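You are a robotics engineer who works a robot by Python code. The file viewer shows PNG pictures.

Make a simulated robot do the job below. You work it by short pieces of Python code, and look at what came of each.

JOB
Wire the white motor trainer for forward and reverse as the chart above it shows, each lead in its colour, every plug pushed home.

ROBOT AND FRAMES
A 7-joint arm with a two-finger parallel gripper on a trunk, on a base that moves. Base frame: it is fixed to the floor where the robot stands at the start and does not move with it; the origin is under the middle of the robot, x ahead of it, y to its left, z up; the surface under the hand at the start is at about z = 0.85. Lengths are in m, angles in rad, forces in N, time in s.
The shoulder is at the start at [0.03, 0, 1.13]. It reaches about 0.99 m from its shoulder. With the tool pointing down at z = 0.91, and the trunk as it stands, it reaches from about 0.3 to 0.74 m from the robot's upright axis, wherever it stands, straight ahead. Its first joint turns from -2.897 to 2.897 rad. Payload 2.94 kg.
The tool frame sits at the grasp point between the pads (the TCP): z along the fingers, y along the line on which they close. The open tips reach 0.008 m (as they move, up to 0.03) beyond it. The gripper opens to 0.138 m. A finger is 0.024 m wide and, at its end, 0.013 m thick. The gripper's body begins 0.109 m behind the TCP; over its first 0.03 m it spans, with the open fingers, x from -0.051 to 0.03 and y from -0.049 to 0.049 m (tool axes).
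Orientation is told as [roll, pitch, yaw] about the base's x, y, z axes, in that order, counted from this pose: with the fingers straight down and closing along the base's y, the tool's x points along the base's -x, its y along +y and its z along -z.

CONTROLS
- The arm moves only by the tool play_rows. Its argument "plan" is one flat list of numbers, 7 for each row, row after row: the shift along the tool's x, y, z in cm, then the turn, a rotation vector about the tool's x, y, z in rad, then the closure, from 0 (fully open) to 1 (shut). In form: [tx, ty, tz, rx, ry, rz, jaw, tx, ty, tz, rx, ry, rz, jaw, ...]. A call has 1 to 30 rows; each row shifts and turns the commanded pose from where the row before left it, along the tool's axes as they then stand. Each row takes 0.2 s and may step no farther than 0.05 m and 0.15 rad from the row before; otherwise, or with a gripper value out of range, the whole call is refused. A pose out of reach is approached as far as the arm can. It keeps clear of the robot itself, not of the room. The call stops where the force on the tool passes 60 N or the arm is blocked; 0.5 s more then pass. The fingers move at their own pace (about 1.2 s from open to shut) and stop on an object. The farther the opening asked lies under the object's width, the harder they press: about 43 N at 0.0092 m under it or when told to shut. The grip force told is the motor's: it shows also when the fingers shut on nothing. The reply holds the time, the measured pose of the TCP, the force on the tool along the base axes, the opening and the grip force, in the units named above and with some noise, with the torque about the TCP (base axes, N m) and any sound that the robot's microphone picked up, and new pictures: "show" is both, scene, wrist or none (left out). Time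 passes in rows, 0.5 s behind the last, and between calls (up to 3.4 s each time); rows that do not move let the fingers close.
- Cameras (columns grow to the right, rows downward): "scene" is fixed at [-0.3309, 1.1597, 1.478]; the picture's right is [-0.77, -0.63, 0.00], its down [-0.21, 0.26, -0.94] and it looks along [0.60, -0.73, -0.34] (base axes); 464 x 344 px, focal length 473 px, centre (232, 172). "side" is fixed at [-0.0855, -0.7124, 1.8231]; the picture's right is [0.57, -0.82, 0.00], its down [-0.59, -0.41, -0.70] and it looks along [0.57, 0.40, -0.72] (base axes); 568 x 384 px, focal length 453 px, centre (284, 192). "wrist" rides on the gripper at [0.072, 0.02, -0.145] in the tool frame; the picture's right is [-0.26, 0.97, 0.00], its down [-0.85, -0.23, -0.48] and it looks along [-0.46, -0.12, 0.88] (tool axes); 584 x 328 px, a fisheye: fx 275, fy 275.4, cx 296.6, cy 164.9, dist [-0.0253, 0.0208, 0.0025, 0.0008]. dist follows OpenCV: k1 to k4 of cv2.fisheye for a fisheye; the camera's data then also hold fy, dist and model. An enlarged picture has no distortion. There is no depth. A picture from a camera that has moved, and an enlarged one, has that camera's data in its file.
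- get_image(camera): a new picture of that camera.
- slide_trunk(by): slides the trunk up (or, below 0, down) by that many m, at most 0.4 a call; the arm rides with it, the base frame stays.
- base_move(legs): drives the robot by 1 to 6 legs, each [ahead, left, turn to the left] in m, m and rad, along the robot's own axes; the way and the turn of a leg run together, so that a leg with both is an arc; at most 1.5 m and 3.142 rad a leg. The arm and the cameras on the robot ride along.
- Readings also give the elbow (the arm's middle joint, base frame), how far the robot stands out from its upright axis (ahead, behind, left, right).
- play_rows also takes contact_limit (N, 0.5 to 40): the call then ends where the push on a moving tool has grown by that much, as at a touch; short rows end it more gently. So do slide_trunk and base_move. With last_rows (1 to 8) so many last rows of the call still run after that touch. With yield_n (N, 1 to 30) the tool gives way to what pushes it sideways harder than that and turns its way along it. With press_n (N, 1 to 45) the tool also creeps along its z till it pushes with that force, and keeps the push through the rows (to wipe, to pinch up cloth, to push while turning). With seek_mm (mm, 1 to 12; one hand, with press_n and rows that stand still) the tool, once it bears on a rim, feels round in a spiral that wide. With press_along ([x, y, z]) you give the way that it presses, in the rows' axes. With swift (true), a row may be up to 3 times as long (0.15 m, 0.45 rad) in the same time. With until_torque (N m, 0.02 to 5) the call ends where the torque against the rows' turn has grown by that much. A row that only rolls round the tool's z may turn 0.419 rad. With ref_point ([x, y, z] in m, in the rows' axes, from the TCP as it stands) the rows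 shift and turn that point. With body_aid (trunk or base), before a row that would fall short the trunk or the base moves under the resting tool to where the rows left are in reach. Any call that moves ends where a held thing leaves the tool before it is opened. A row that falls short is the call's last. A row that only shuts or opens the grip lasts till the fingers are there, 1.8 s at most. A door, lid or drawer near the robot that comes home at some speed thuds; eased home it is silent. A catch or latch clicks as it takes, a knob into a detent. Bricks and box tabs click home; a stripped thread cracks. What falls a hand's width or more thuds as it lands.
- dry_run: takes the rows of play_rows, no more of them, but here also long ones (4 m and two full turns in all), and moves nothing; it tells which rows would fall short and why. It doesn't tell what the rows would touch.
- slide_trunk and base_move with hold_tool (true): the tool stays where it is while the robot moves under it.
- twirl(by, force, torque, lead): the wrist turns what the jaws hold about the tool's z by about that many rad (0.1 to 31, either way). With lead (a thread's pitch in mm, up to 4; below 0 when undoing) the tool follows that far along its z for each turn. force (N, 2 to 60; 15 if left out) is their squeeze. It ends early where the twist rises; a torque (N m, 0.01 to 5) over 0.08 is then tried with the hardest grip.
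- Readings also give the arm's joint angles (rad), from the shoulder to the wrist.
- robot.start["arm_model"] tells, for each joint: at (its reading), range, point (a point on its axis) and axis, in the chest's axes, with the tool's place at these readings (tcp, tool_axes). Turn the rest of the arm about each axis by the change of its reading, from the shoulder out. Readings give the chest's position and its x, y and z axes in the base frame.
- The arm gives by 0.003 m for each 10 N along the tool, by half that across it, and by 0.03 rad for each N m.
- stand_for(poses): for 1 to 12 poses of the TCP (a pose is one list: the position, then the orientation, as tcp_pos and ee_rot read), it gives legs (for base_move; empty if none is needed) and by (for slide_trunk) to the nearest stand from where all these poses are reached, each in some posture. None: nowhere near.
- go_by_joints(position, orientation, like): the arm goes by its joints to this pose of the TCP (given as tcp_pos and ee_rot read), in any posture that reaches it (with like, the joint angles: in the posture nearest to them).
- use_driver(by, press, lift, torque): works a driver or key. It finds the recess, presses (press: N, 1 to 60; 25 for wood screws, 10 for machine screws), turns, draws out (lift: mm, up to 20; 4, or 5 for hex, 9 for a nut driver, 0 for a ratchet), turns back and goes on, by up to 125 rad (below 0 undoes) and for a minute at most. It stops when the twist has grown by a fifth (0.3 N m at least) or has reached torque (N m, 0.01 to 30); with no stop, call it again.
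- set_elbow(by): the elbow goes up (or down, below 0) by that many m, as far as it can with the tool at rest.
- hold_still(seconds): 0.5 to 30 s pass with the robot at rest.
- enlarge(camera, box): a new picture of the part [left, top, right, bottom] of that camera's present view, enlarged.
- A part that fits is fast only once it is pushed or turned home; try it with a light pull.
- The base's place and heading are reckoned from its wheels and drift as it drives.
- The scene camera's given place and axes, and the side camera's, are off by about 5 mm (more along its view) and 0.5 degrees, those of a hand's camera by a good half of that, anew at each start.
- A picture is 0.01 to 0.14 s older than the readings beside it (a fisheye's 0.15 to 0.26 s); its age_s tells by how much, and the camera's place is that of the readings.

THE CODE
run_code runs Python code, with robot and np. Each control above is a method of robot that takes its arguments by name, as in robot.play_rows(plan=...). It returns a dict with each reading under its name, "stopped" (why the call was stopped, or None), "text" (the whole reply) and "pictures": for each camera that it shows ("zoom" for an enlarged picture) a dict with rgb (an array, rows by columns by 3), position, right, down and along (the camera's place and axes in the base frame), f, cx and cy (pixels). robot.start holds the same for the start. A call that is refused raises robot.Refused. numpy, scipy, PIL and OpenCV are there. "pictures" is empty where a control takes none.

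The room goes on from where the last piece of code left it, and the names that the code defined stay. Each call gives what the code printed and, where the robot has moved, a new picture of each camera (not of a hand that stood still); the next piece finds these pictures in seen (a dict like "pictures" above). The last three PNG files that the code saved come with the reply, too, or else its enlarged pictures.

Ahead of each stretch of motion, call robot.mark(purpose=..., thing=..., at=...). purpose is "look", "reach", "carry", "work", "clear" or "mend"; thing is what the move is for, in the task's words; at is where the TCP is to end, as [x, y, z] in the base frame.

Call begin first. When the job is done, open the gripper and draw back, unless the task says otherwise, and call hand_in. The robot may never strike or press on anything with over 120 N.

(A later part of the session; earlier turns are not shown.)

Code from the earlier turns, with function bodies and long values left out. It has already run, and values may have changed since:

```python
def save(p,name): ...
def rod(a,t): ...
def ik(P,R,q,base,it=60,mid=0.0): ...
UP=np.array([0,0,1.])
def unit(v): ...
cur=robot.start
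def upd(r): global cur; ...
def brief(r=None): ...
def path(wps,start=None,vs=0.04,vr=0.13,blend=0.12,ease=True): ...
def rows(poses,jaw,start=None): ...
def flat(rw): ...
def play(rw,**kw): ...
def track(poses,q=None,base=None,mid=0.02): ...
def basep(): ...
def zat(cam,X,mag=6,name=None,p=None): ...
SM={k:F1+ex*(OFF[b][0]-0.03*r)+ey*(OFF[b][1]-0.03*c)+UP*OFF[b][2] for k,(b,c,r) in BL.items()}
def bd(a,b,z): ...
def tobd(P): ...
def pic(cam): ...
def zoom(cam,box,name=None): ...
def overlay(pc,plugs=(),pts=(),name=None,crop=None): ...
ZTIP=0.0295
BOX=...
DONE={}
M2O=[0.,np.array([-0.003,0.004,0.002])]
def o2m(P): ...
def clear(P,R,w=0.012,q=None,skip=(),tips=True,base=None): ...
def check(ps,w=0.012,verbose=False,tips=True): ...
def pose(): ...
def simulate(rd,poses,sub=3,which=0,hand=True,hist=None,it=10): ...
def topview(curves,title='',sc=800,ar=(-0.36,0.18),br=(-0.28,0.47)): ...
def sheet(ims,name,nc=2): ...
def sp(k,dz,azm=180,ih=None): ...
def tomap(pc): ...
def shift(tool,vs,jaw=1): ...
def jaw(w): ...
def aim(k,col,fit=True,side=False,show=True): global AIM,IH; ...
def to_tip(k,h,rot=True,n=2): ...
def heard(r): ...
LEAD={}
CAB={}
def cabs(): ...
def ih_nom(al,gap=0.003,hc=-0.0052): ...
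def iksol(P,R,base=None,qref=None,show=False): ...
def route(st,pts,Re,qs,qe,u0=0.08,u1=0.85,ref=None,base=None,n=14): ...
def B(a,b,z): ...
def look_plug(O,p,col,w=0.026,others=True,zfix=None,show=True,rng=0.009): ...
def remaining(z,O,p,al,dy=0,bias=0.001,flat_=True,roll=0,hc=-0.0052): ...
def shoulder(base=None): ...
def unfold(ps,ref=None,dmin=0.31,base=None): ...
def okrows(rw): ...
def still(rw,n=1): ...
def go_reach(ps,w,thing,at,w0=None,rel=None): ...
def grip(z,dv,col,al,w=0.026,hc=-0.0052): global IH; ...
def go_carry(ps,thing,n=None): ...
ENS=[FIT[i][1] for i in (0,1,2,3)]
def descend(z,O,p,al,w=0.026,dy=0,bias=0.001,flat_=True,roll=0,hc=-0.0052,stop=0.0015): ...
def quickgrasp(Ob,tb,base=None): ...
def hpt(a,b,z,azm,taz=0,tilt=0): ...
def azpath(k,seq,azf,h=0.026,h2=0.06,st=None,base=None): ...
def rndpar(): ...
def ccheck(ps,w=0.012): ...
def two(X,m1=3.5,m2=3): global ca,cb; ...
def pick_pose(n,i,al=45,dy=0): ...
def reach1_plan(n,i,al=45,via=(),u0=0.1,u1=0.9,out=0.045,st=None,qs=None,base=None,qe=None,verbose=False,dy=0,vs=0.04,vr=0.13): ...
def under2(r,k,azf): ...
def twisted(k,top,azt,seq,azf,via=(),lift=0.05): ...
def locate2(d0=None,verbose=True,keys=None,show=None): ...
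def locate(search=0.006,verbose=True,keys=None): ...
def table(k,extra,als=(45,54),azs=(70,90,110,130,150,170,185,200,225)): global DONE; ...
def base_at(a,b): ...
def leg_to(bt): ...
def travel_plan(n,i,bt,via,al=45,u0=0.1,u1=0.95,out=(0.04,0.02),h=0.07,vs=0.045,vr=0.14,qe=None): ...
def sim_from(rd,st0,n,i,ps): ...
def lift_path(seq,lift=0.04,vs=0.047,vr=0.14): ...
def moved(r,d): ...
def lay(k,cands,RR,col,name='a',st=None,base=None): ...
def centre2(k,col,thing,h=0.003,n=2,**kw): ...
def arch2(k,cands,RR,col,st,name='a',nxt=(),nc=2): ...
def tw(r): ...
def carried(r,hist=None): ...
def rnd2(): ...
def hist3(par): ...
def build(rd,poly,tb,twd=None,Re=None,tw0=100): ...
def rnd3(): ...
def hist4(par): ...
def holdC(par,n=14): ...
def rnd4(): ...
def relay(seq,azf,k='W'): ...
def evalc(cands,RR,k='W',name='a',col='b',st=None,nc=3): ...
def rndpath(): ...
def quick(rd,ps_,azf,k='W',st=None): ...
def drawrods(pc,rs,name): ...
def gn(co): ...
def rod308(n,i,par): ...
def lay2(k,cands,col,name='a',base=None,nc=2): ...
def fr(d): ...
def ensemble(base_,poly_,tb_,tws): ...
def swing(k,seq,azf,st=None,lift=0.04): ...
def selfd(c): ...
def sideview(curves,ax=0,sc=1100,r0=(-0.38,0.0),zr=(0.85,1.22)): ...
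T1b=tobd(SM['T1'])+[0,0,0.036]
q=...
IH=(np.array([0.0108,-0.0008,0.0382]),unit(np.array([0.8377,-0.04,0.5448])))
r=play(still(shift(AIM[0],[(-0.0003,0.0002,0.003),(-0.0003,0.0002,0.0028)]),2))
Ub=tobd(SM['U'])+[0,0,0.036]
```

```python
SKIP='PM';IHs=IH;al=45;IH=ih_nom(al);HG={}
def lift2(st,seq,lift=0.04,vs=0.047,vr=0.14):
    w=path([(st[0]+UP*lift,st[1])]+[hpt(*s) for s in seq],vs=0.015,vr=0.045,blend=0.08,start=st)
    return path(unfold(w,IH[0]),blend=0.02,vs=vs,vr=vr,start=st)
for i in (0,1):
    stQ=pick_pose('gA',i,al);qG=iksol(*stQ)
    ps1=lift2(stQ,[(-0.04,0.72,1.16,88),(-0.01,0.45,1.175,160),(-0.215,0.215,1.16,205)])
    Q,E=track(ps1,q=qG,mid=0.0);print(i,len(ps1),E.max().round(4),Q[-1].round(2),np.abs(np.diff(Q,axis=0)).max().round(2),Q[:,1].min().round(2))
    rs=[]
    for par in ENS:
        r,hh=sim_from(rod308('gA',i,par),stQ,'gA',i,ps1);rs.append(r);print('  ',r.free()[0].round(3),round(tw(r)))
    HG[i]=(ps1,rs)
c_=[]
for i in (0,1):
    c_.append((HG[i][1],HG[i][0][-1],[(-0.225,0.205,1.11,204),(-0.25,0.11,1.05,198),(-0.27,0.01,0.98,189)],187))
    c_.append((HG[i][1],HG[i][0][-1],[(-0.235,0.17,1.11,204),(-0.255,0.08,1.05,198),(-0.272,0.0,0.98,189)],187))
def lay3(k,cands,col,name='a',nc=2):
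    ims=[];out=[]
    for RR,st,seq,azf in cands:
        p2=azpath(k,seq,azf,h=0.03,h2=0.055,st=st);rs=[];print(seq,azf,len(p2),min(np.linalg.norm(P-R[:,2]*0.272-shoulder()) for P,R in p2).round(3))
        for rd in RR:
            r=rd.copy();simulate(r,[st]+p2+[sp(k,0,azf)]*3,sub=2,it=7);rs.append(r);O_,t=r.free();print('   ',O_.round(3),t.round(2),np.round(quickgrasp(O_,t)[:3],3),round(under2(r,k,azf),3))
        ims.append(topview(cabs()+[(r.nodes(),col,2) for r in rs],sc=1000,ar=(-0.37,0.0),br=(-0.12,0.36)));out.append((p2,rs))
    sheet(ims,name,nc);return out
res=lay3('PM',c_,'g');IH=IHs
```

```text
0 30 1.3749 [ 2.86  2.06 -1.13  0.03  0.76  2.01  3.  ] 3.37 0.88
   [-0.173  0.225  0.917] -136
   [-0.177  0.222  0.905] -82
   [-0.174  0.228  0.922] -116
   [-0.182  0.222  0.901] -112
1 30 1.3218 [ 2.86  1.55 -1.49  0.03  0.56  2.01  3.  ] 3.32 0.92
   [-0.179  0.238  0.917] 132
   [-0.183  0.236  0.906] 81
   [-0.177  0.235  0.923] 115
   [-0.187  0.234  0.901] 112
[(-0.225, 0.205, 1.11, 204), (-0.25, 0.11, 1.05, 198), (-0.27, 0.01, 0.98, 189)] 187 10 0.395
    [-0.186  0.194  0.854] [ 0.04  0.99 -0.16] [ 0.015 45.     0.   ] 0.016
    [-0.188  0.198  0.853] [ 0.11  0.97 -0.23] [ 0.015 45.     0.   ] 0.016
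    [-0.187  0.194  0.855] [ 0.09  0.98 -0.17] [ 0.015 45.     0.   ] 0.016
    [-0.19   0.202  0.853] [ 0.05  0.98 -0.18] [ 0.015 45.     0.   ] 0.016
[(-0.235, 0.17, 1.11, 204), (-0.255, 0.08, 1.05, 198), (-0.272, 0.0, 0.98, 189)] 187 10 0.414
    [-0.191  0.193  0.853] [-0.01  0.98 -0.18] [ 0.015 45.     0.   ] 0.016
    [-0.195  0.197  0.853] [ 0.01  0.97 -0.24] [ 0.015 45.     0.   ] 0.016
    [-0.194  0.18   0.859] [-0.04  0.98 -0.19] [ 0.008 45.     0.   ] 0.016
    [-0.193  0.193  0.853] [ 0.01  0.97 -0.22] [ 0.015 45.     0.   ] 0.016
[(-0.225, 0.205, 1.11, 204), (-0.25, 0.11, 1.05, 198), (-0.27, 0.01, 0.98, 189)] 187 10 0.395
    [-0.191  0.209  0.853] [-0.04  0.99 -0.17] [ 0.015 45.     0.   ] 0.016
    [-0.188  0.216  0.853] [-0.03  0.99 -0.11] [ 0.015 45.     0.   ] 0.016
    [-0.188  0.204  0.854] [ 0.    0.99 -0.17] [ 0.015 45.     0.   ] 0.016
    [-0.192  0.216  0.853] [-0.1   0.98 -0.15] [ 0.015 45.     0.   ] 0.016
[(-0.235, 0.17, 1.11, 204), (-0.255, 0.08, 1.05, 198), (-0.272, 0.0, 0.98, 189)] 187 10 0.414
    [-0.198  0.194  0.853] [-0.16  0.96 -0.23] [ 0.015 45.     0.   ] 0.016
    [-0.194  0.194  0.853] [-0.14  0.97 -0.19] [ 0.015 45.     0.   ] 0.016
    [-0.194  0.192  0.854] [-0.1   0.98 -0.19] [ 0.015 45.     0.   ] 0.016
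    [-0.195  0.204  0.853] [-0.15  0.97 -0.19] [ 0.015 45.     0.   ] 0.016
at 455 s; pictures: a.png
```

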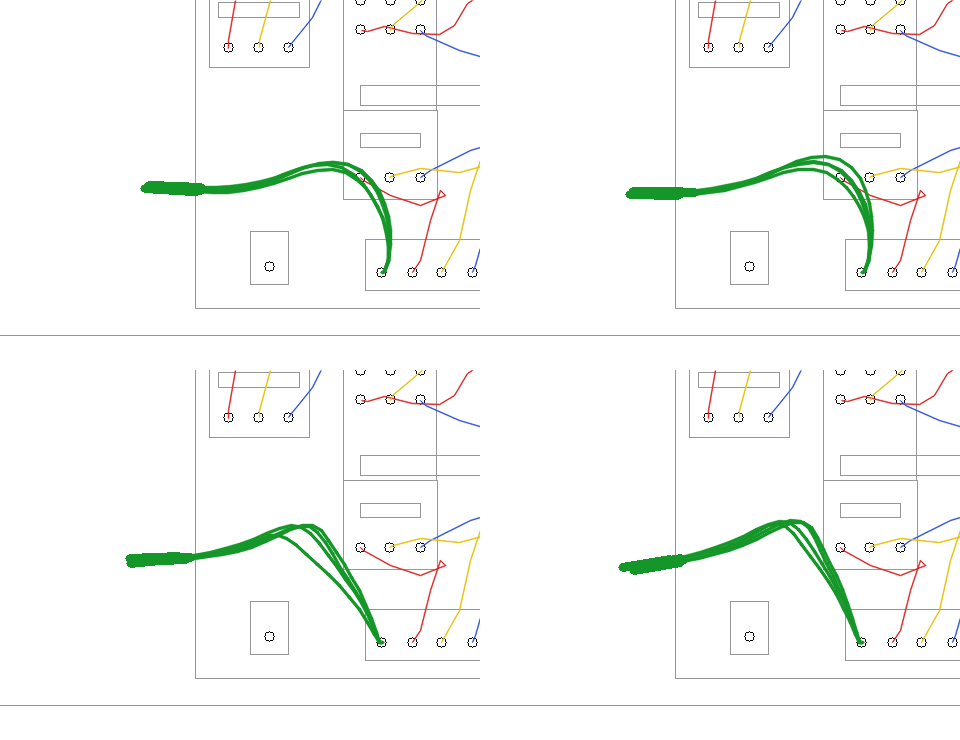

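```python
IH=ih_nom(45);i=1;stQ=pick_pose('gA',i,45);qG=iksol(*stQ)
def liftG(st,qs,via,end,azh,u0=0.05,u1=0.97):
    Pe,Re=hpt(*end,azh);qe,_=ik(Pe,Re,[0.0,0.3,-1.1,1.9,1.2,1.4,-2.0],basep());O_=st[0]+st[1]@IH[0]
    w=route(st,[O_+UP*0.05]+[B(*v) for v in via]+[Pe+Re@IH[0]],Re,qs,qe,u0,u1,ref=IH[0],n=30);return path(unfold(w,IH[0]),blend=0.06,start=st,vs=0.045,vr=0.14)
HG={}
for nm,via,end,azh in (('a',[(-0.03,0.68,1.08),(-0.04,0.48,1.165)],(-0.215,0.235,1.16),205),('b',[(-0.06,0.68,1.08),(-0.08,0.46,1.165)],(-0.215,0.235,1.16),215)):
    ps1=liftG(stQ,qG,via,end,azh);Q,E=track(ps1,q=qG,mid=0.0);print(nm,len(ps1),E.max().round(4),np.abs(np.diff(Q,axis=0)).max().round(2));print(Q[::3].round(2),[round(float(np.linalg.norm(P-R[:,2]*0.272-shoulder())),2) for P,R in ps1[::3]])
    rs=[]
    for par in ENS:
        r,hh=sim_from(rod308('gA',i,par),stQ,'gA',i,ps1);rs.append(r);print('  ',r.free()[0].round(3),round(tw(r)))
    HG[nm]=(ps1,rs)
c_=[]
for nm,a0 in (('a',204),('b',213)):
    c_.append((HG[nm][1],HG[nm][0][-1],[(-0.225,0.225,1.10,a0),(-0.25,0.125,1.04,199),(-0.27,0.015,0.975,189)],187))
    c_.append((HG[nm][1],HG[nm][0][-1],[(-0.235,0.225,1.08,a0),(-0.26,0.125,1.02,199),(-0.272,0.015,0.965,189)],187))
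res=lay3('PM',c_,'g');IH=IHs
```

```text
a 23 0.0 0.18
[[-0.63  0.96 -0.37  1.43  1.64  0.57  1.34]
 [-0.69  0.75 -0.46  1.59  1.52  0.56  1.08]
 [-0.75  0.54 -0.55  1.72  1.33  0.54  0.81]
 [-0.78  0.35 -0.64  1.8   1.09  0.53  0.56]
 [-0.7   0.21 -0.69  1.84  0.91  0.58  0.2 ]
 [-0.61  0.06 -0.74  1.9   0.77  0.64 -0.23]
 [-0.54 -0.16 -0.83  2.06  0.63  0.66 -0.72]
 [-0.51 -0.33 -1.04  2.1   0.49  0.79 -1.23]] [0.58, 0.55, 0.52, 0.5, 0.49, 0.47, 0.42, 0.41]
   [-0.174  0.218  0.928] 79
   [-0.181  0.221  0.912] 54
   [-0.176  0.221  0.934] 70
   [-0.182  0.226  0.907] 73
b 24 0.0 0.22
[[-0.63  0.96 -0.37  1.43  1.64  0.57  1.34]
 [-0.68  0.75 -0.45  1.6   1.55  0.57  1.04]
 [-0.74  0.54 -0.52  1.76  1.4   0.54  0.74]
 [-0.8   0.33 -0.61  1.86  1.14  0.52  0.52]
 [-0.74  0.18 -0.66  1.91  0.95  0.57  0.17]
 [-0.63  0.07 -0.72  1.91  0.81  0.69 -0.23]
 [-0.53 -0.06 -0.81  1.99  0.74  0.79 -0.76]
 [-0.46 -0.14 -1.03  2.03  0.72  0.97 -1.39]] [0.58, 0.54, 0.51, 0.48, 0.47, 0.47, 0.44, 0.43]
   [-0.17   0.228  0.929] 85
   [-0.179  0.229  0.912] 58
   [-0.173  0.231  0.934] 77
   [-0.181  0.235  0.907] 85
[(-0.225, 0.225, 1.1, 204), (-0.25, 0.125, 1.04, 199), (-0.27, 0.015, 0.975, 189)] 187 11 0.378
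    [-0.195  0.195  0.853] [ 0.06  0.98 -0.21] [ 0.015 45.     0.   ] 0.016
    [-0.191  0.195  0.853] [ 0.18  0.96 -0.21] [ 0.015 45.     0.   ] 0.016
    [-0.193  0.183  0.865] [ 0.07  0.99 -0.09] [ 0.015 45.     0.   ] 0.016
    [-0.19   0.203  0.853] [ 0.13  0.97 -0.2 ] [ 0.015 45.     0.   ] 0.016
[(-0.235, 0.225, 1.08, 204), (-0.26, 0.125, 1.02, 199), (-0.272, 0.015, 0.965, 189)] 187 11 0.363
    [-0.2    0.194  0.853] [ 0.03  0.98 -0.21] [ 0.015 45.     0.   ] 0.016
    [-0.195  0.194  0.853] [ 0.16  0.96 -0.21] [ 0.015 45.     0.   ] 0.016
    [-0.196  0.184  0.865] [ 0.09  0.99 -0.07] [ 0.015 45.     0.   ] 0.016
    [-0.193  0.205  0.853] [ 0.1   0.97 -0.2 ] [ 0.015 45.     0.   ] 0.016
[(-0.225, 0.225, 1.1, 213), (-0.25, 0.125, 1.04, 199), (-0.27, 0.015, 0.975, 189)] 187 11 0.393
    [-0.194  0.195  0.853] [ 0.07  0.98 -0.2 ] [ 0.015 45.     0.   ] 0.016
    [-0.189  0.194  0.853] [ 0.19  0.96 -0.21] [ 0.015 45.     0.   ] 0.016
    [-0.191  0.188  0.854] [ 0.1   0.97 -0.2 ] [ 0.013 45.     0.   ] 0.016
    [-0.188  0.21   0.853] [ 0.13  0.97 -0.19] [ 0.015 45.     0.   ] 0.016
[(-0.235, 0.225, 1.08, 213), (-0.26, 0.125, 1.02, 199), (-0.272, 0.015, 0.965, 189)] 187 11 0.381
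    [-0.198  0.194  0.853] [ 0.05  0.98 -0.2 ] [ 0.015 45.     0.   ] 0.016
    [-0.193  0.194  0.853] [ 0.18  0.96 -0.21] [ 0.015 45.     0.   ] 0.016
    [-0.195  0.193  0.854] [ 0.11  0.97 -0.2 ] [ 0.015 45.     0.   ] 0.016
    [-0.192  0.211  0.853] [ 0.11  0.98 -0.19] [ 0.015 45.     0.   ] 0.016
at 455 s; pictures: a.png
```

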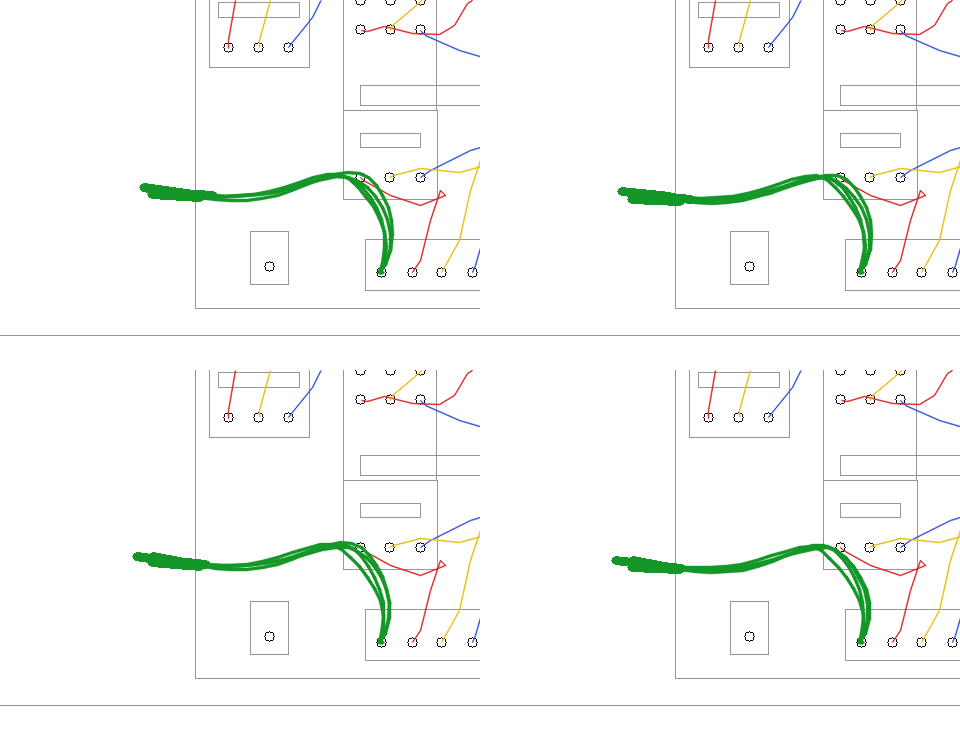

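```python
Pg_,Rg_=pick_pose('gA',1,45);qe,_=ik(Pg_,Rg_,[-0.7,1.05,-0.5,1.42,1.7,0.6,1.3],basep())
ps,Pg,Rg=reach1_plan('gA',1,45,via=[(-0.22,0.12,1.03),(-0.10,0.5,1.04)],u0=0.08,u1=0.9,qe=qe,vs=0.046,vr=0.14,verbose=True);ccheck(ps[1:],0.02)
rw=rows(ps,jaw(0.026));t_=robot.dry_run(plan=flat(rw[:30]))['text'];print(len(rw),okrows(rw),t_[:200])
if okrows(rw) and 'every row' in t_:
    go_reach(ps,0.026,'green lead for PE',Pg,w0=0.019,rel='red plug in U')
    z,O1,p1=look_plug(*LEAD['gA'][1],'g',rng=0.012)
    cb=zat('side',bd(-0.22,-0.03,0.92),mag=4,name='b');ca=zat('scene',bd(-0.22,-0.03,0.92),mag=8,name='c')
```

```text
rows 21 ik 0.0001 q_end [-0.95  1.13 -0.95  1.47  1.92  0.93  1.47] max dq 0.12 min clear 20 (0.0404, 'table', (-0.012, -0.013, 0.03)) end (0.0404, 'table', (-0.012, -0.013, 0.03))
[-0.65  1.37 -1.39  2.03  0.75  0.5   0.94] (0.0444, 'mb', (0.012, -0.013, 0.03))
[-0.73  1.31 -1.46  2.04  0.73  0.58  0.95] (0.0518, 'plugT1', (0.012, 0.026, 0.03))
[-0.8   1.23 -1.52  2.04  0.72  0.66  0.96] (0.0831, 'plugT1', (0.012, 0.026, 0.03))
[-0.87  1.17 -1.57  2.03  0.73  0.74  0.99] (0.108, 'pe', (0.012, -0.026, 0.03))
[-0.94  1.12 -1.6   2.02  0.75  0.81  1.03] (0.1243, 'pe', (0.012, -0.026, 0.03))
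[-1.    1.09 -1.61  2.01  0.78  0.87  1.08] (0.1395, 'board', (0.012, -0.026, 0.03))
[-1.06  1.05 -1.62  1.99  0.82  0.92  1.14] (0.1453, 'table', (0.012, -0.026, 0.03))
[-1.1   1.02 -1.62  1.97  0.86  0.96  1.2 ] (0.146, 'table', (0.012, -0.026, 0.03))
[-1.14  0.99 -1.61  1.95  0.91  1.    1.25] (0.1472, 'table', (0.012, -0.026, 0.03))
[-1.17  0.96 -1.6   1.92  0.97  1.02  1.31] (0.149, 'table', (0.012, -0.026, 0.03))
[-1.19  0.94 -1.57  1.89  1.03  1.04  1.37] (0.1512, 'table', (-0.012, -0.026, 0.03))
[-1.2   0.92 -1.54  1.87  1.11  1.05  1.42] (0.1513, 'table', (-0.012, -0.026, 0.03))
[-1.2   0.9  -1.49  1.84  1.19  1.05  1.46] (0.1487, 'table', (-0.012, -0.026, 0.03))
[-1.18  0.89 -1.42  1.81  1.29  1.04  1.48] (0.1424, 'table', (-0.012, -0.026, 0.03))
[-1.15  0.89 -1.33  1.78  1.4   1.02  1.49] (0.1334, 'table', (-0.012, -0.026, 0.03))
[-1.11  0.9  -1.25  1.74  1.52  1.01  1.49] (0.1249, 'table', (-0.012, -0.026, 0.03))
[-1.06  0.92 -1.16  1.69  1.64  1.    1.48] (0.1169, 'table', (-0.012, -0.026, 0.03))
[-1.02  0.96 -1.08  1.62  1.74  0.99  1.49] (0.1088, 'table', (-0.012, -0.026, 0.03))
[-0.99  1.02 -1.02  1.55  1.82  0.97  1.5 ] (0.0916, 'table', (-0.012, -0.026, 0.03))
[-0.96  1.09 -0.97  1.49  1.88  0.94  1.49] (0.0617, 'table', (-0.012, -0.026, 0.03))
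[-0.95  1.13 -0.95  1.47  1.92  0.93  1.47] (0.0404, 'table', (-0.012, -0.013, 0.03))
  cables 0 (0.046, 'r3', (-0.012, 0.023, 0.03)) end (0.445, 'r1', (0.0, 0.0, -0.272))
22 True every row is in reach
t 460.7 tcp [0.6519 0.3487 0.9195] rot [ 0.003  0.784 -2.074] F [0.1, 0.3, -0.5] w 0.0256 gf 0.2 
 q [-0.949, 1.133, -0.949, 1.461, 1.92, 0.925, 1.477] stop None
plug [0.6759 0.3674 0.852 ] [ 0.4963  0.8681 -0.0048] n [178] med 0.11 {}
seen-map mm [-0.7  1.8 -1.4] az 54.8 el -0.3 fk-cam tool mm [ 0.1 -1.3 -1.8]
at 461 s; pictures: scene, wrist, side, a.png, b.png, c.png
```

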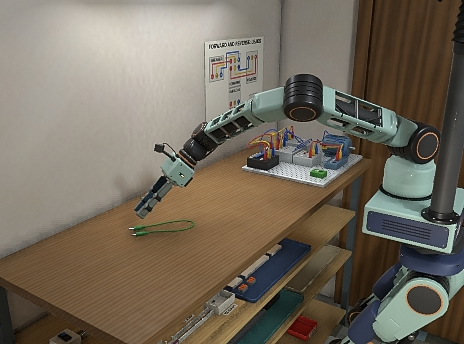

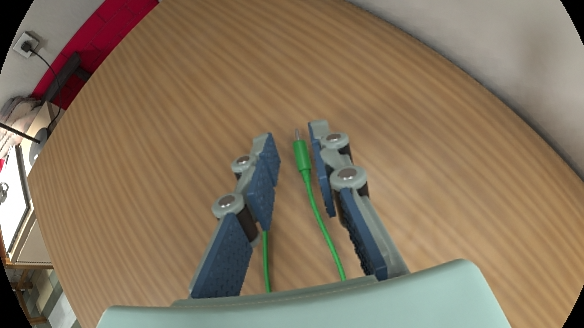

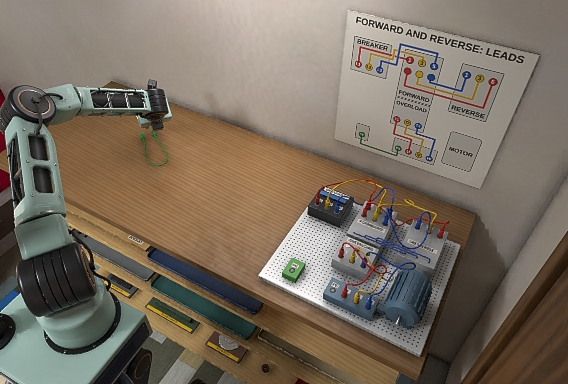

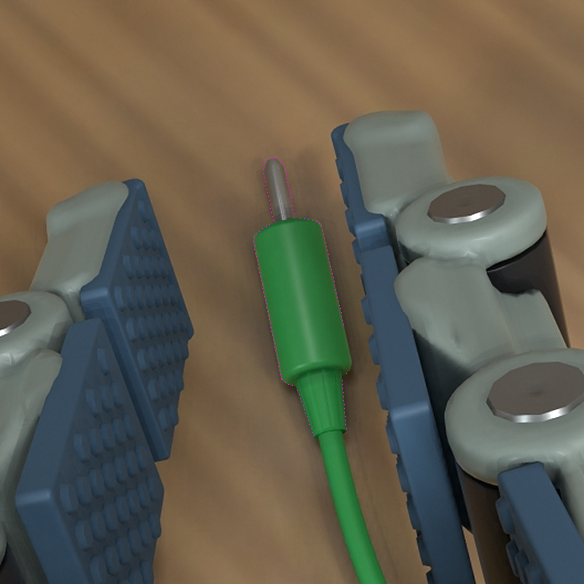

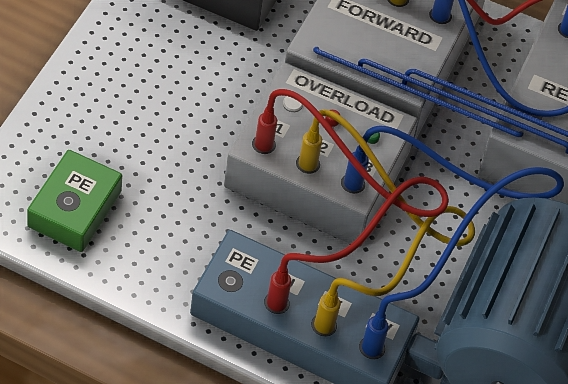

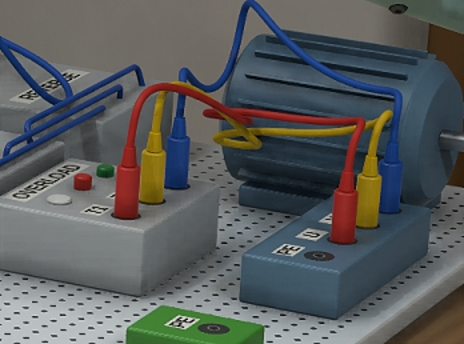

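```python
descend(z,O1,p1,45,stop=0.002);upd(robot.hold_still(seconds=0.5));z,O1,p1=look_plug(O1,p1,'g');dv=remaining(z,O1,p1,45)
if np.abs(dv[:2]).max()<0.004 and -0.005<dv[2]<0.002: grip(z,dv,'g',45);stQ=pose()
```

```text
t 461.8 tcp [0.652  0.3525 0.8816] rot [-0.006  0.789 -2.072] F [0.1, -0.4, 0.3] w 0.0256 gf 0.0 
 q [-0.922, 1.199, -0.908, 1.431, 1.99, 0.913, 1.421] stop None
plug [0.6753 0.3667 0.8557] [ 0.4989  0.8666 -0.0049] n [223] med 0.2 {}
seen-map mm [-0.7 -0.7  3.7] az 54.6 el -0.3 fk-cam tool mm [ 0.8 -0.6 -1.5]
remaining mm [ 0.7  2.1 -1.5] rot [-0.003 -0.002 -0.004]
t 463.1 tcp [0.6524 0.3573 0.8815] rot [-0.005  0.787 -2.07 ] F [0.6, 0.0, 0.4] w 0.0122 gf 43.2 
 q [-0.922, 1.203, -0.904, 1.419, 1.986, 0.906, 1.429] stop None
plug [0.6742 0.3673 0.8559] [0.4969 0.8678 0.0033] n [118] med 0.01 {}
IH (array([0.0038, 0.    , 0.0392]), array([0.7068, 0.0018, 0.7074])) nominal (array([0.0058, 0.    , 0.0399]), array([0.7071, 0.    , 0.7071]))
at 463 s; pictures: scene, wrist, side, a.png
```

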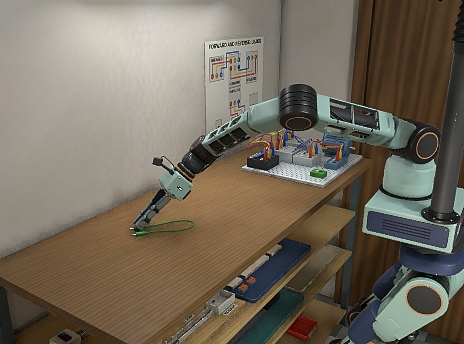

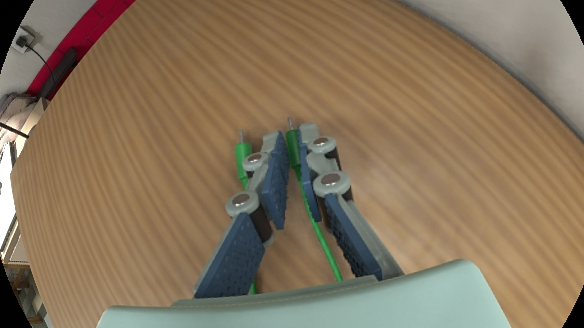

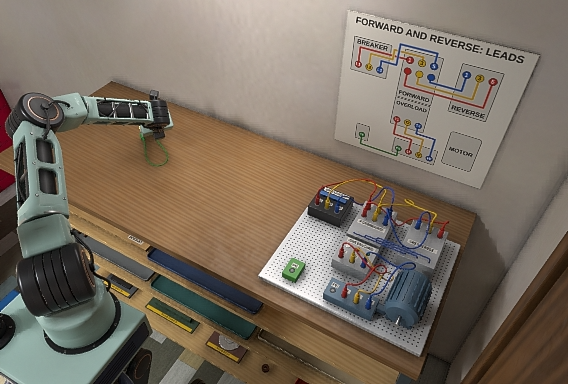

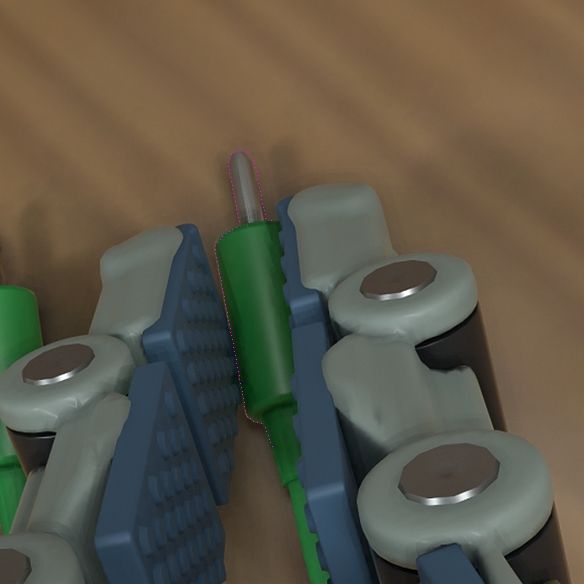

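```python
P,R=pose();Pm=o2m(P);Rm_=rod((0,0,1),-M2O[0])@R
zs=zat('scene',Pm+Rm_@IH[0],mag=20);overlay(zs,[(Pm+Rm_@IH[0],Rm_@IH[1])],[Pm+Rm_@np.array([0.012,-0.006,ZTIP]),Pm+Rm_@np.array([-0.012,-0.006,ZTIP])],name='a')
zz=tomap(zoom('wrist',(270,105,320,175)));P,R=zz['tool'];overlay(zz,[(P+R@IH[0],R@IH[1])],name='b');ihn=ih_nom(45);overlay(zz,[(P+R@ihn[0],R@ihn[1])],name='c')
```

```text
at 463 s; pictures: a.png, b.png, c.png
```

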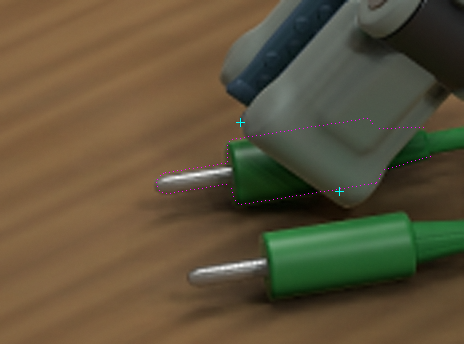

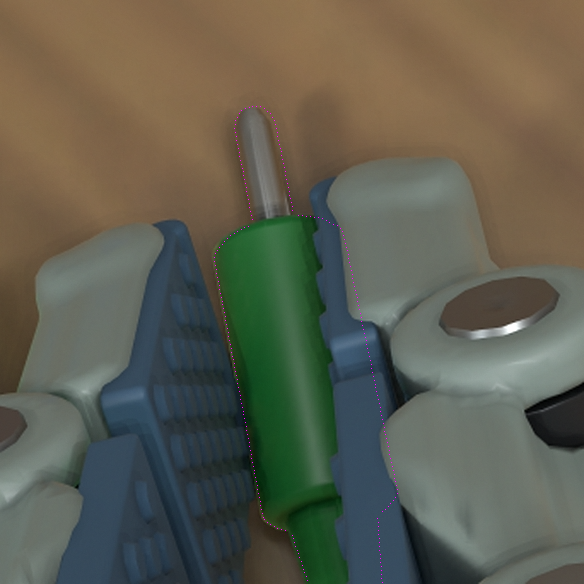

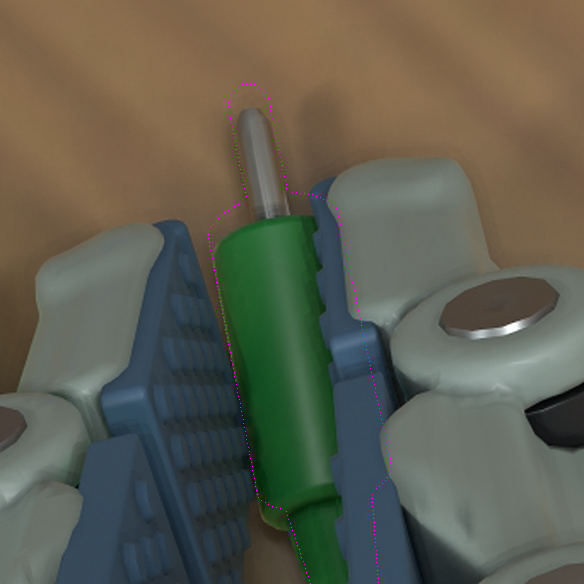

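```python
IH=(np.array([0.0036,-0.0002,0.0398]),unit(np.array([0.7068,0.0,0.7074])))
qG=np.array(cur['joint angles']);ps1=liftG(stQ,qG,[(-0.04,0.68,1.08),(-0.05,0.46,1.165)],(-0.21,0.225,1.16),215);check(ps1[2:],verbose=False)
Q,E=track(ps1,mid=0.0);print(Q[::3].round(2))
RG=[sim_from(rod308('gA',1,par),stQ,'gA',1,ps1)[0] for par in ENS];print([r.free()[0].round(3).tolist() for r in RG])
if go_carry(ps1,"green lead toward the motor's PE"): two(bd(-0.19,0.2,1.03),2.8,2.2)
```

```text
rows 22 ik 0.0001 q_end [-0.7   0.1  -1.61  1.97  0.94  1.27 -1.83] max dq 0.19 min clear 0 (0.0808, 'table', (-0.012, -0.019, 0.03)) end (0.2811, 'plugL1', (0.012, -0.019, 0.03))
[[-0.93  1.17 -0.93  1.43  1.95  0.92  1.46]
 [-1.04  1.01 -1.08  1.6   1.85  0.97  1.15]
 [-1.16  0.86 -1.27  1.73  1.72  1.02  0.78]
 [-1.2   0.75 -1.43  1.81  1.59  1.08  0.38]
 [-1.13  0.66 -1.53  1.83  1.48  1.16 -0.1 ]
 [-1.02  0.56 -1.59  1.83  1.37  1.24 -0.58]
 [-1.01  0.41 -1.71  1.95  1.24  1.26 -1.14]
 [-0.9   0.23 -1.75  1.99  1.07  1.28 -1.67]]
[[-0.166, 0.216, 0.928], [-0.174, 0.218, 0.912], [-0.168, 0.219, 0.933], [-0.176, 0.223, 0.907]]
t 468.6 tcp [ 0.4856 -0.2202  1.19  ] rot [-0.002 -0.782  0.726] F [-0.1, -0.8, 0.7] w 0.0122 gf 42.6 
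 q [-0.784, 0.105, -1.709, 1.993, 0.946, 1.267, -1.848] stop None
at 470 s; pictures: scene, wrist, side, a.png, b.png
```

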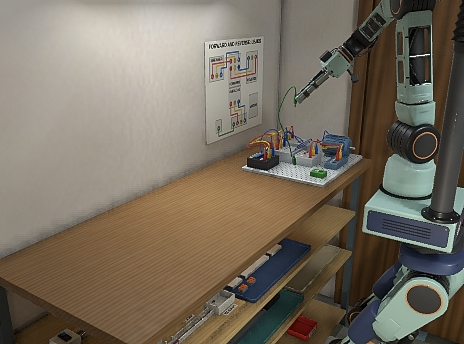

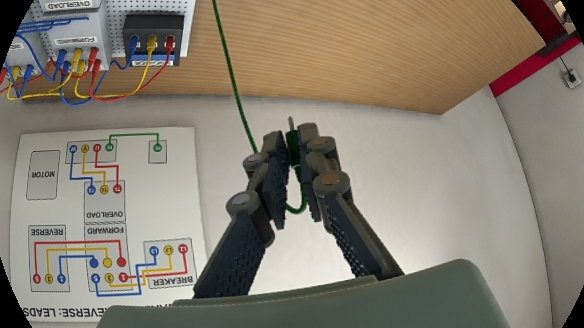

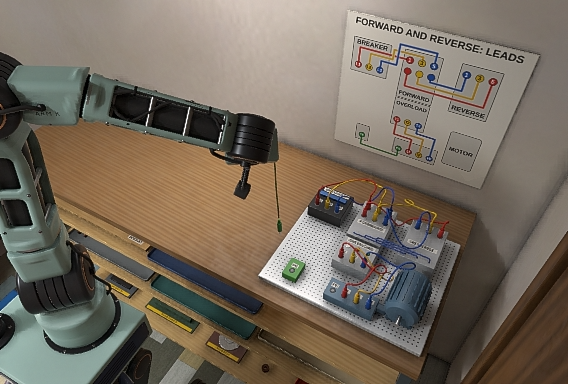

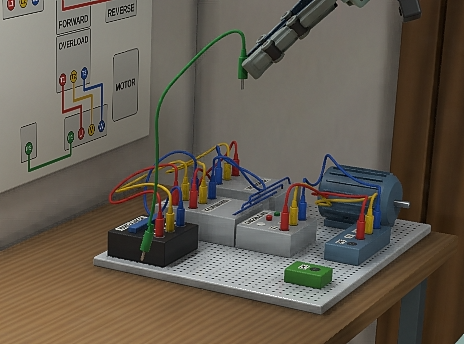

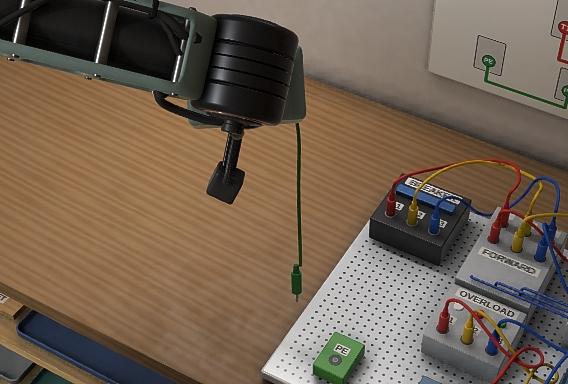

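```python
q=zat('scene',bd(-0.19,0.2,1.03),mag=2.8,name='a');upd(robot.hold_still(seconds=0.5));two(bd(-0.19,0.2,1.03),2.8,2.2);save(q,'c')
```

```text
Traceback (most recent call last):
  File "code345", line 1, in <module>
    q=zat('scene',bd(-0.19,0.2,1.03),mag=2.8,name='a');upd(robot.hold_still(seconds=0.5));two(bd(-0.19,0.2,1.03),2.8,2.2);save(q,'c')
                                                                                                                          ~~~~^^^^^^^
  File "code1", line 4, in save
    def save(p,name): Image.fromarray(p['rgb']).save(name)
                      ~~~~~~~~~~~~~~~~~~~~~~~~~~~~~~^^^^^^
ValueError: unknown file extension:
at 476 s; pictures: scene, wrist, side, a.png, b.png
```

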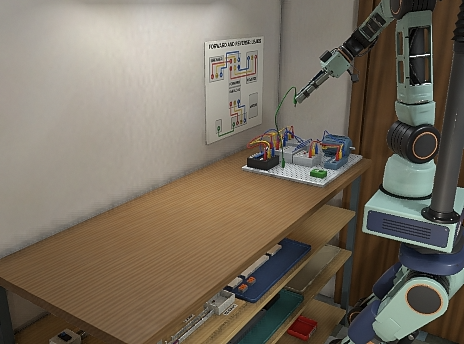

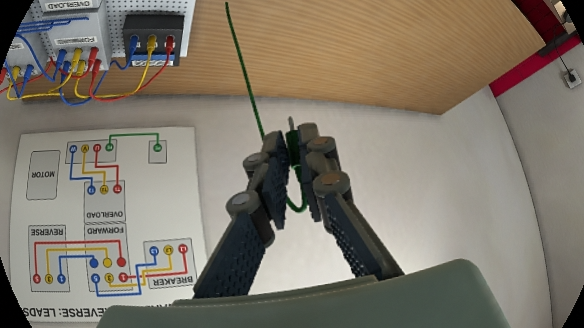

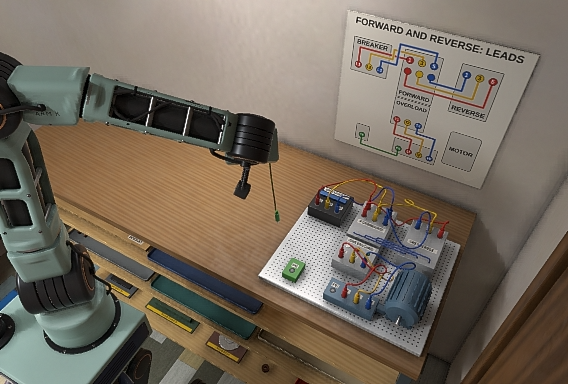

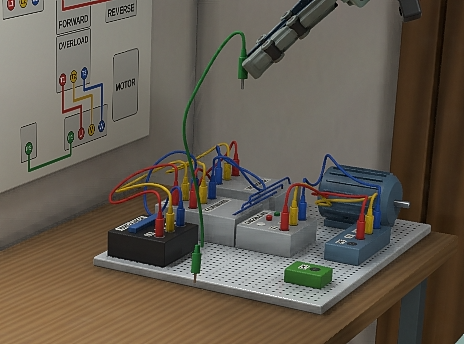

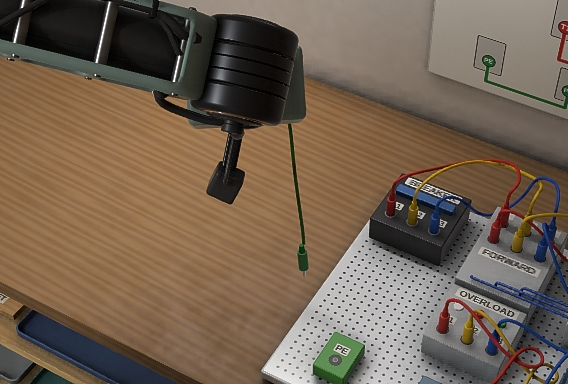

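```python
two(bd(-0.19,0.2,1.03),2.8,2.2);zw=tomap(pic('wrist'))
print([r.nodes()[[3,6,10,14,18]].round(3).tolist() for r in RG[:2]])
drawrods(ca,RG,'a');drawrods(cb,RG,'b')
```

```text
[[[-0.182, 0.222, 1.212], [-0.154, 0.217, 1.175], [-0.142, 0.205, 1.116], [-0.157, 0.205, 1.056], [-0.166, 0.214, 0.995]], [[-0.183, 0.222, 1.207], [-0.166, 0.22, 1.164], [-0.157, 0.218, 1.102], [-0.167, 0.216, 1.041], [-0.174, 0.218, 0.979]]]
at 480 s; pictures: a.png, b.png
```

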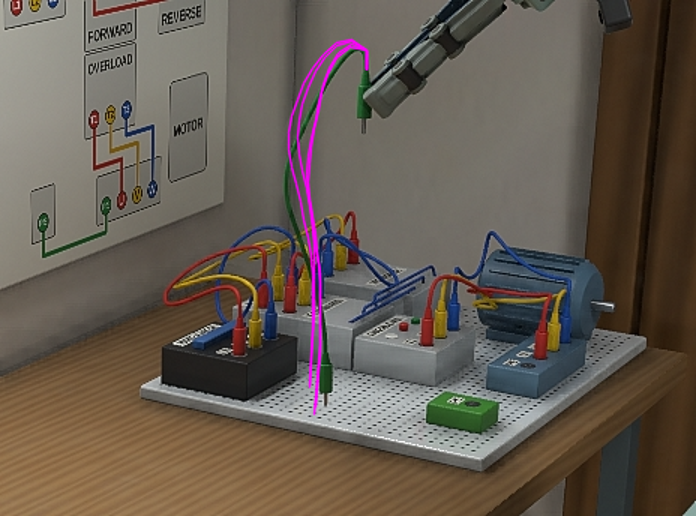

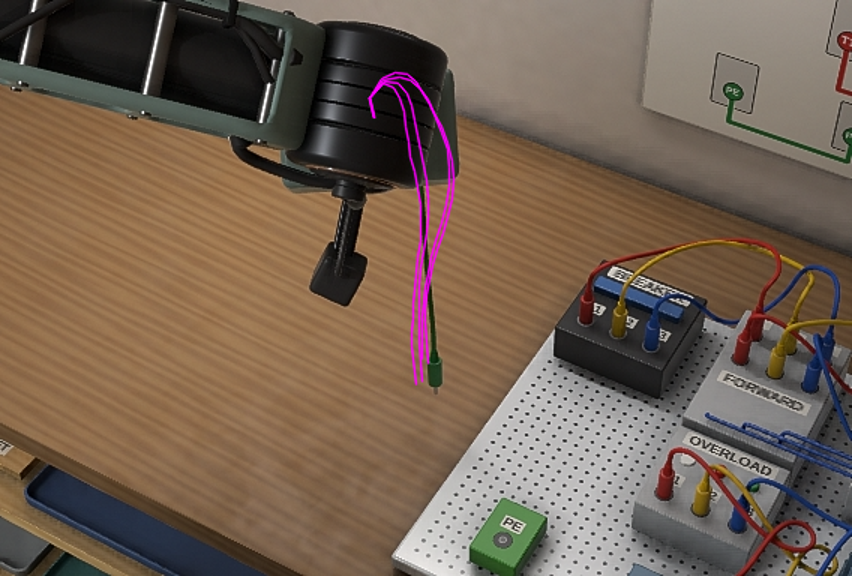

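```python
stH=pose();cT=tobd(SM['PM'])
c_=[(RG,stH,[(-0.22,0.245,1.10,213),(-0.245,0.16,1.04,201),(-0.27,0.025,0.975,189)],187),
(RG,stH,[(-0.225,0.25,1.08,213),(-0.25,0.17,1.01,203),(-0.272,0.03,0.96,189)],187),
(RG,stH,[(-0.215,0.225,1.10,213),(-0.245,0.125,1.04,199),(-0.27,0.015,0.975,189)],187),
(RG,stH,[(-0.235,0.25,1.10,213),(-0.255,0.15,1.05,201),(-0.272,0.02,0.98,189)],187)]
res=lay3('PM',c_,'g')
for p2,_ in res: check(p2[1:])
```

```text
[(-0.22, 0.245, 1.1, 213), (-0.245, 0.16, 1.04, 201), (-0.27, 0.025, 0.975, 189)] 187 11 0.375
    [-0.191  0.195  0.853] [ 0.08  0.98 -0.2 ] [ 0.015 45.     0.   ] 0.019
    [-0.188  0.193  0.853] [ 0.17  0.96 -0.21] [ 0.015 45.     0.   ] 0.019
    [-0.188  0.183  0.865] [ 0.12  0.99 -0.09] [ 0.015 45.     0.   ] 0.019
    [-0.185  0.206  0.853] [ 0.16  0.97 -0.19] [ 0.015 45.     0.   ] 0.019
[(-0.225, 0.25, 1.08, 213), (-0.25, 0.17, 1.01, 203), (-0.272, 0.03, 0.96, 189)] 187 11 0.361
    [-0.191  0.172  0.866] [ 0.12  0.99 -0.07] [ 0.015 45.     0.   ] 0.019
    [-0.191  0.193  0.853] [ 0.16  0.96 -0.23] [ 0.015 45.     0.   ] 0.019
    [-0.19   0.183  0.865] [ 0.1   0.99 -0.08] [ 0.015 45.     0.   ] 0.019
    [-0.188  0.201  0.853] [ 0.13  0.97 -0.2 ] [ 0.015 45.     0.   ] 0.019
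[(-0.215, 0.225, 1.1, 213), (-0.245, 0.125, 1.04, 199), (-0.27, 0.015, 0.975, 189)] 187 11 0.394
    [-0.185  0.195  0.853] [ 0.12  0.97 -0.21] [ 0.015 45.     0.   ] 0.019
    [-0.182  0.193  0.853] [ 0.2   0.96 -0.21] [ 0.015 45.     0.   ] 0.019
    [-0.181  0.183  0.865] [ 0.15  0.99 -0.08] [ 0.015 45.     0.   ] 0.019
    [-0.181  0.2    0.853] [ 0.16  0.97 -0.2 ] [ 0.015 45.     0.   ] 0.019
[(-0.235, 0.25, 1.1, 213), (-0.255, 0.15, 1.05, 201), (-0.272, 0.02, 0.98, 189)] 187 11 0.377
    [-0.202  0.195  0.853] [ 0.03  0.98 -0.21] [ 0.015 45.     0.   ] 0.019
    [-0.193  0.194  0.853] [ 0.19  0.96 -0.21] [ 0.015 45.     0.   ] 0.019
    [-0.199  0.193  0.854] [ 0.1   0.97 -0.2 ] [ 0.015 45.     0.   ] 0.019
    [-0.192  0.209  0.853] [ 0.14  0.97 -0.18] [ 0.015 45.     0.   ] 0.019
rows 10 ik 0.0001 q_end [ 0.5   0.84 -0.97  1.98  1.62  1.38 -2.41] max dq 0.36 min clear 9 (0.0055, 'plugU', (0.0, -0.019, 0.03)) end (0.0055, 'plugU', (0.0, -0.019, 0.03))
rows 10 ik 0.0001 q_end [ 0.49  0.85 -0.99  1.98  1.63  1.39 -2.41] max dq 0.34 min clear 9 (0.0055, 'plugU', (0.0, -0.019, 0.03)) end (0.0055, 'plugU', (0.0, -0.019, 0.03))
rows 10 ik 0.0 q_end [ 0.48  0.86 -1.    1.98  1.63  1.4  -2.41] max dq 0.16 min clear 9 (0.0055, 'plugU', (0.0, -0.019, 0.03)) end (0.0055, 'plugU', (0.0, -0.019, 0.03))
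rows 10 ik 0.0001 q_end [-1.22 -0.77 -2.29  1.98  0.49  0.46 -1.81] max dq 0.24 min clear 9 (0.0055, 'plugU', (0.0, -0.019, 0.03)) end (0.0055, 'plugU', (0.0, -0.019, 0.03))
at 480 s; pictures: a.png
```

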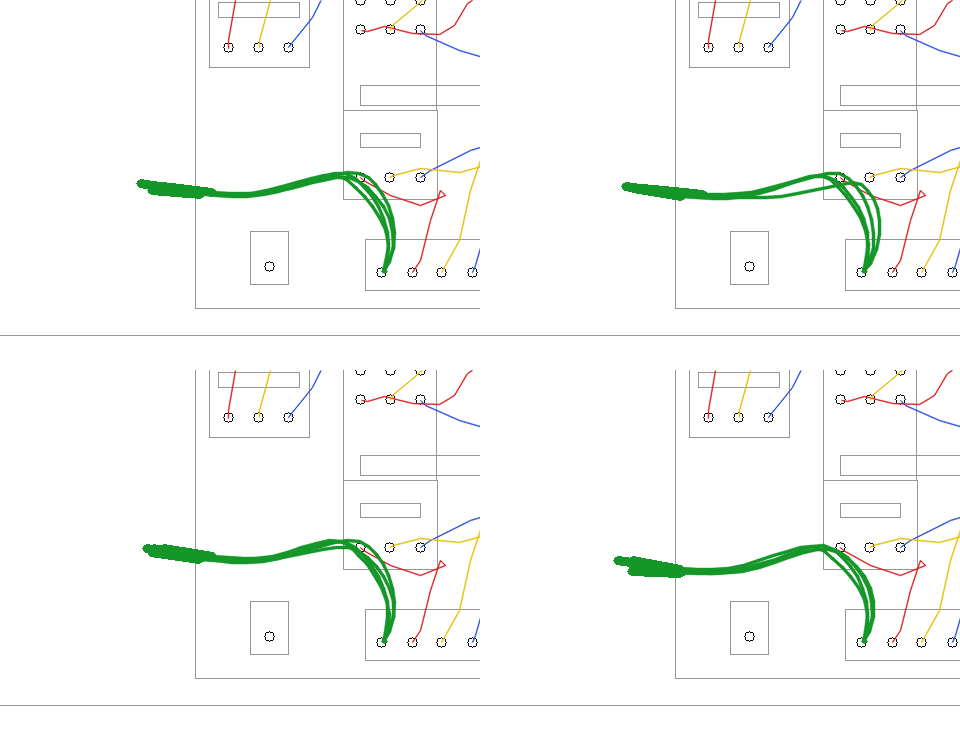

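```python
seqG=[(-0.213,0.222,1.10,213),(-0.243,0.125,1.04,199),(-0.27,0.015,0.975,189),(cT[0]-0.001,cT[1]+0.004,cT[2]+0.052,186),(cT[0],cT[1]+0.002,cT[2]+0.03,186)]
p2=path(path([hpt(*s) for s in seqG],vs=0.02,vr=0.06),blend=0.03);check(p2[1:]);ccheck(p2)
if go_carry(p2,"green plug to the motor's PE"):
    upd(robot.hold_still(seconds=0.5));e=aim('PM','g',fit=False);cb=zat('side',bd(-0.2,0.12,0.89),mag=4,name='c')
```

```text
rows 10 ik 0.0 q_end [ 0.48  0.85 -0.99  2.    1.64  1.38 -2.41] max dq 0.15 min clear 9 (0.0074, 'plugU', (0.0, -0.019, 0.03)) end (0.0074, 'plugU', (0.0, -0.019, 0.03))
  cables 10 (0.012, 'r3', (0.0, -0.019, 0.03)) end (0.012, 'r3', (0.0, -0.019, 0.03))
t 483.7 tcp [ 0.4528 -0.4609  0.9536] rot [-0.001 -0.784  0.224] F [0.4, 0.3, -0.4] w 0.0122 gf 42.7 
 q [0.48, 0.829, -0.984, 2.0, 1.627, 1.367, -2.402] stop None
sockets 2 PM PE adj [ 0.     -0.0003 -0.0003 -0.      0.     -0.0002] rms px 0.0
arcs {'PM': 48, 'U': 34, 'V': 33, 'W': 32, 'T3': 10, 'PE': 48} adj [ 0.0012 -0.0008  0.0009  0.0007  0.0073  0.0021] med px 0.16
IH (array([ 0.0036, -0.0002,  0.0398]), array([0.7068, 0.    , 0.7074])) tip-socket mm [ 2.1  2.6 19.8] axis [-0.009 -0.    -1.   ]
at 484 s; pictures: scene, wrist, side, a.png, b.png, c.png
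```

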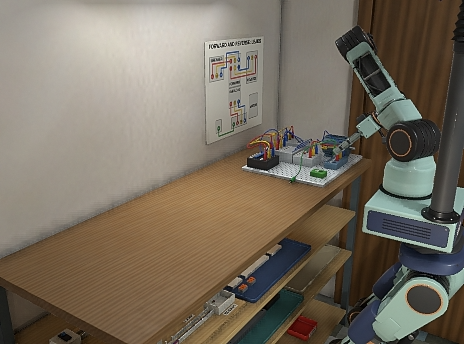

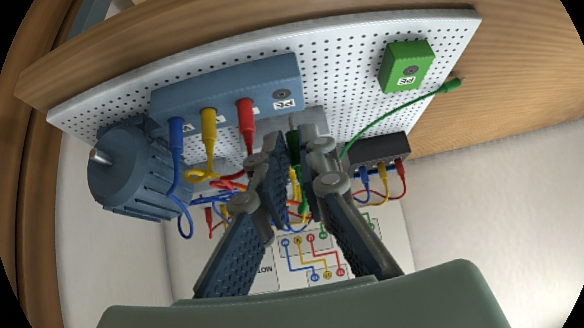

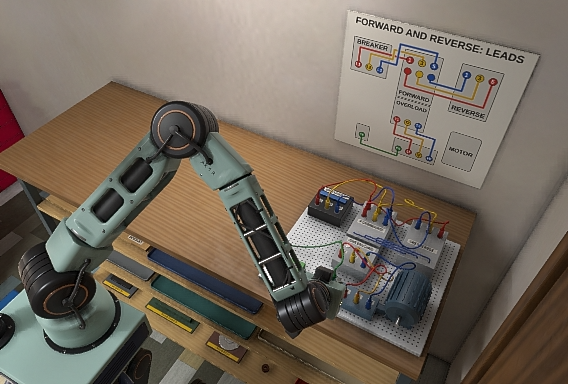

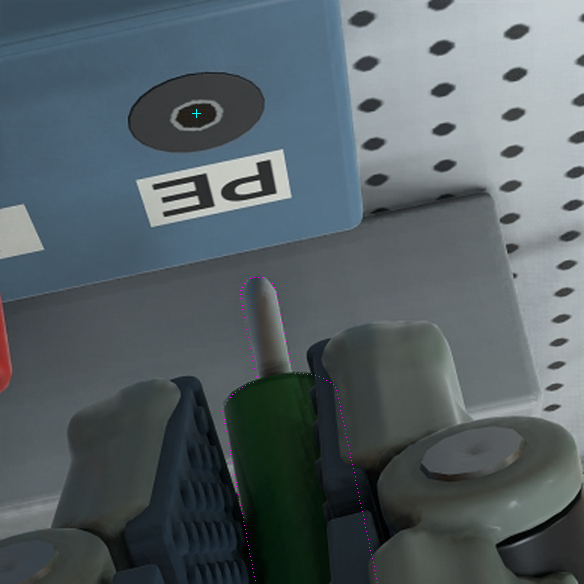

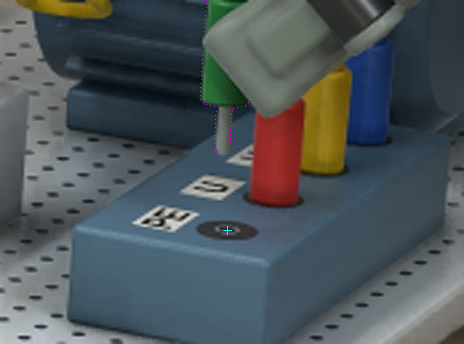

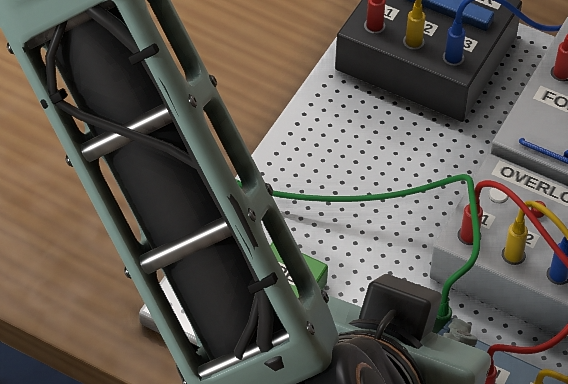

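```python
IH=(np.array([0.0036,-0.0001,0.0398]),unit(np.array([0.7068,0.003,0.7074])));e=aim('PM','g',fit=False,show=False)
robot.mark(purpose='work',thing="green plug into the motor's PE",at=list(map(float,pose()[0]-UP*(e[2]+0.014))))
play(still(to_tip('PM',0.003,rot=False,n=2),3));brief();e=aim('PM','g',fit=False)
```

```text
sockets 2 PM PE adj [ 0.     -0.0003 -0.0003 -0.      0.     -0.0002] rms px 0.0
arcs {'PM': 48, 'U': 34, 'V': 33, 'W': 32, 'T3': 10, 'PE': 48} adj [ 0.0012 -0.0008  0.0008  0.0007  0.0072  0.0021] med px 0.16
IH (array([ 0.0036, -0.0001,  0.0398]), array([0.7068, 0.003 , 0.7074])) tip-socket mm [ 2.1  2.7 19.8] axis [-0.009  0.003 -1.   ]
t 485.3 tcp [ 0.451  -0.4649  0.9348] rot [-0.001 -0.784  0.224] F [-0.5, 0.1, 0.2] w 0.0122 gf 42.8 
 q [0.499, 0.878, -0.969, 1.995, 1.663, 1.381, -2.435] stop None
sockets 2 PM PE adj [ 0.0011  0.0005 -0.001   0.0003  0.     -0.0023] rms px 0.01
arcs {'PM': 44, 'U': 34, 'V': 33, 'W': 32, 'PE': 48} adj [ 0.0021  0.     -0.      0.0009  0.0062  0.0001] med px 0.16
IH (array([ 0.0036, -0.0001,  0.0398]), array([0.7068, 0.003 , 0.7074])) tip-socket mm [-0.5 -0.1  1.7] axis [-0.009  0.002 -1.   ]
at 485 s; pictures: scene, wrist, side, a.png, b.png
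```

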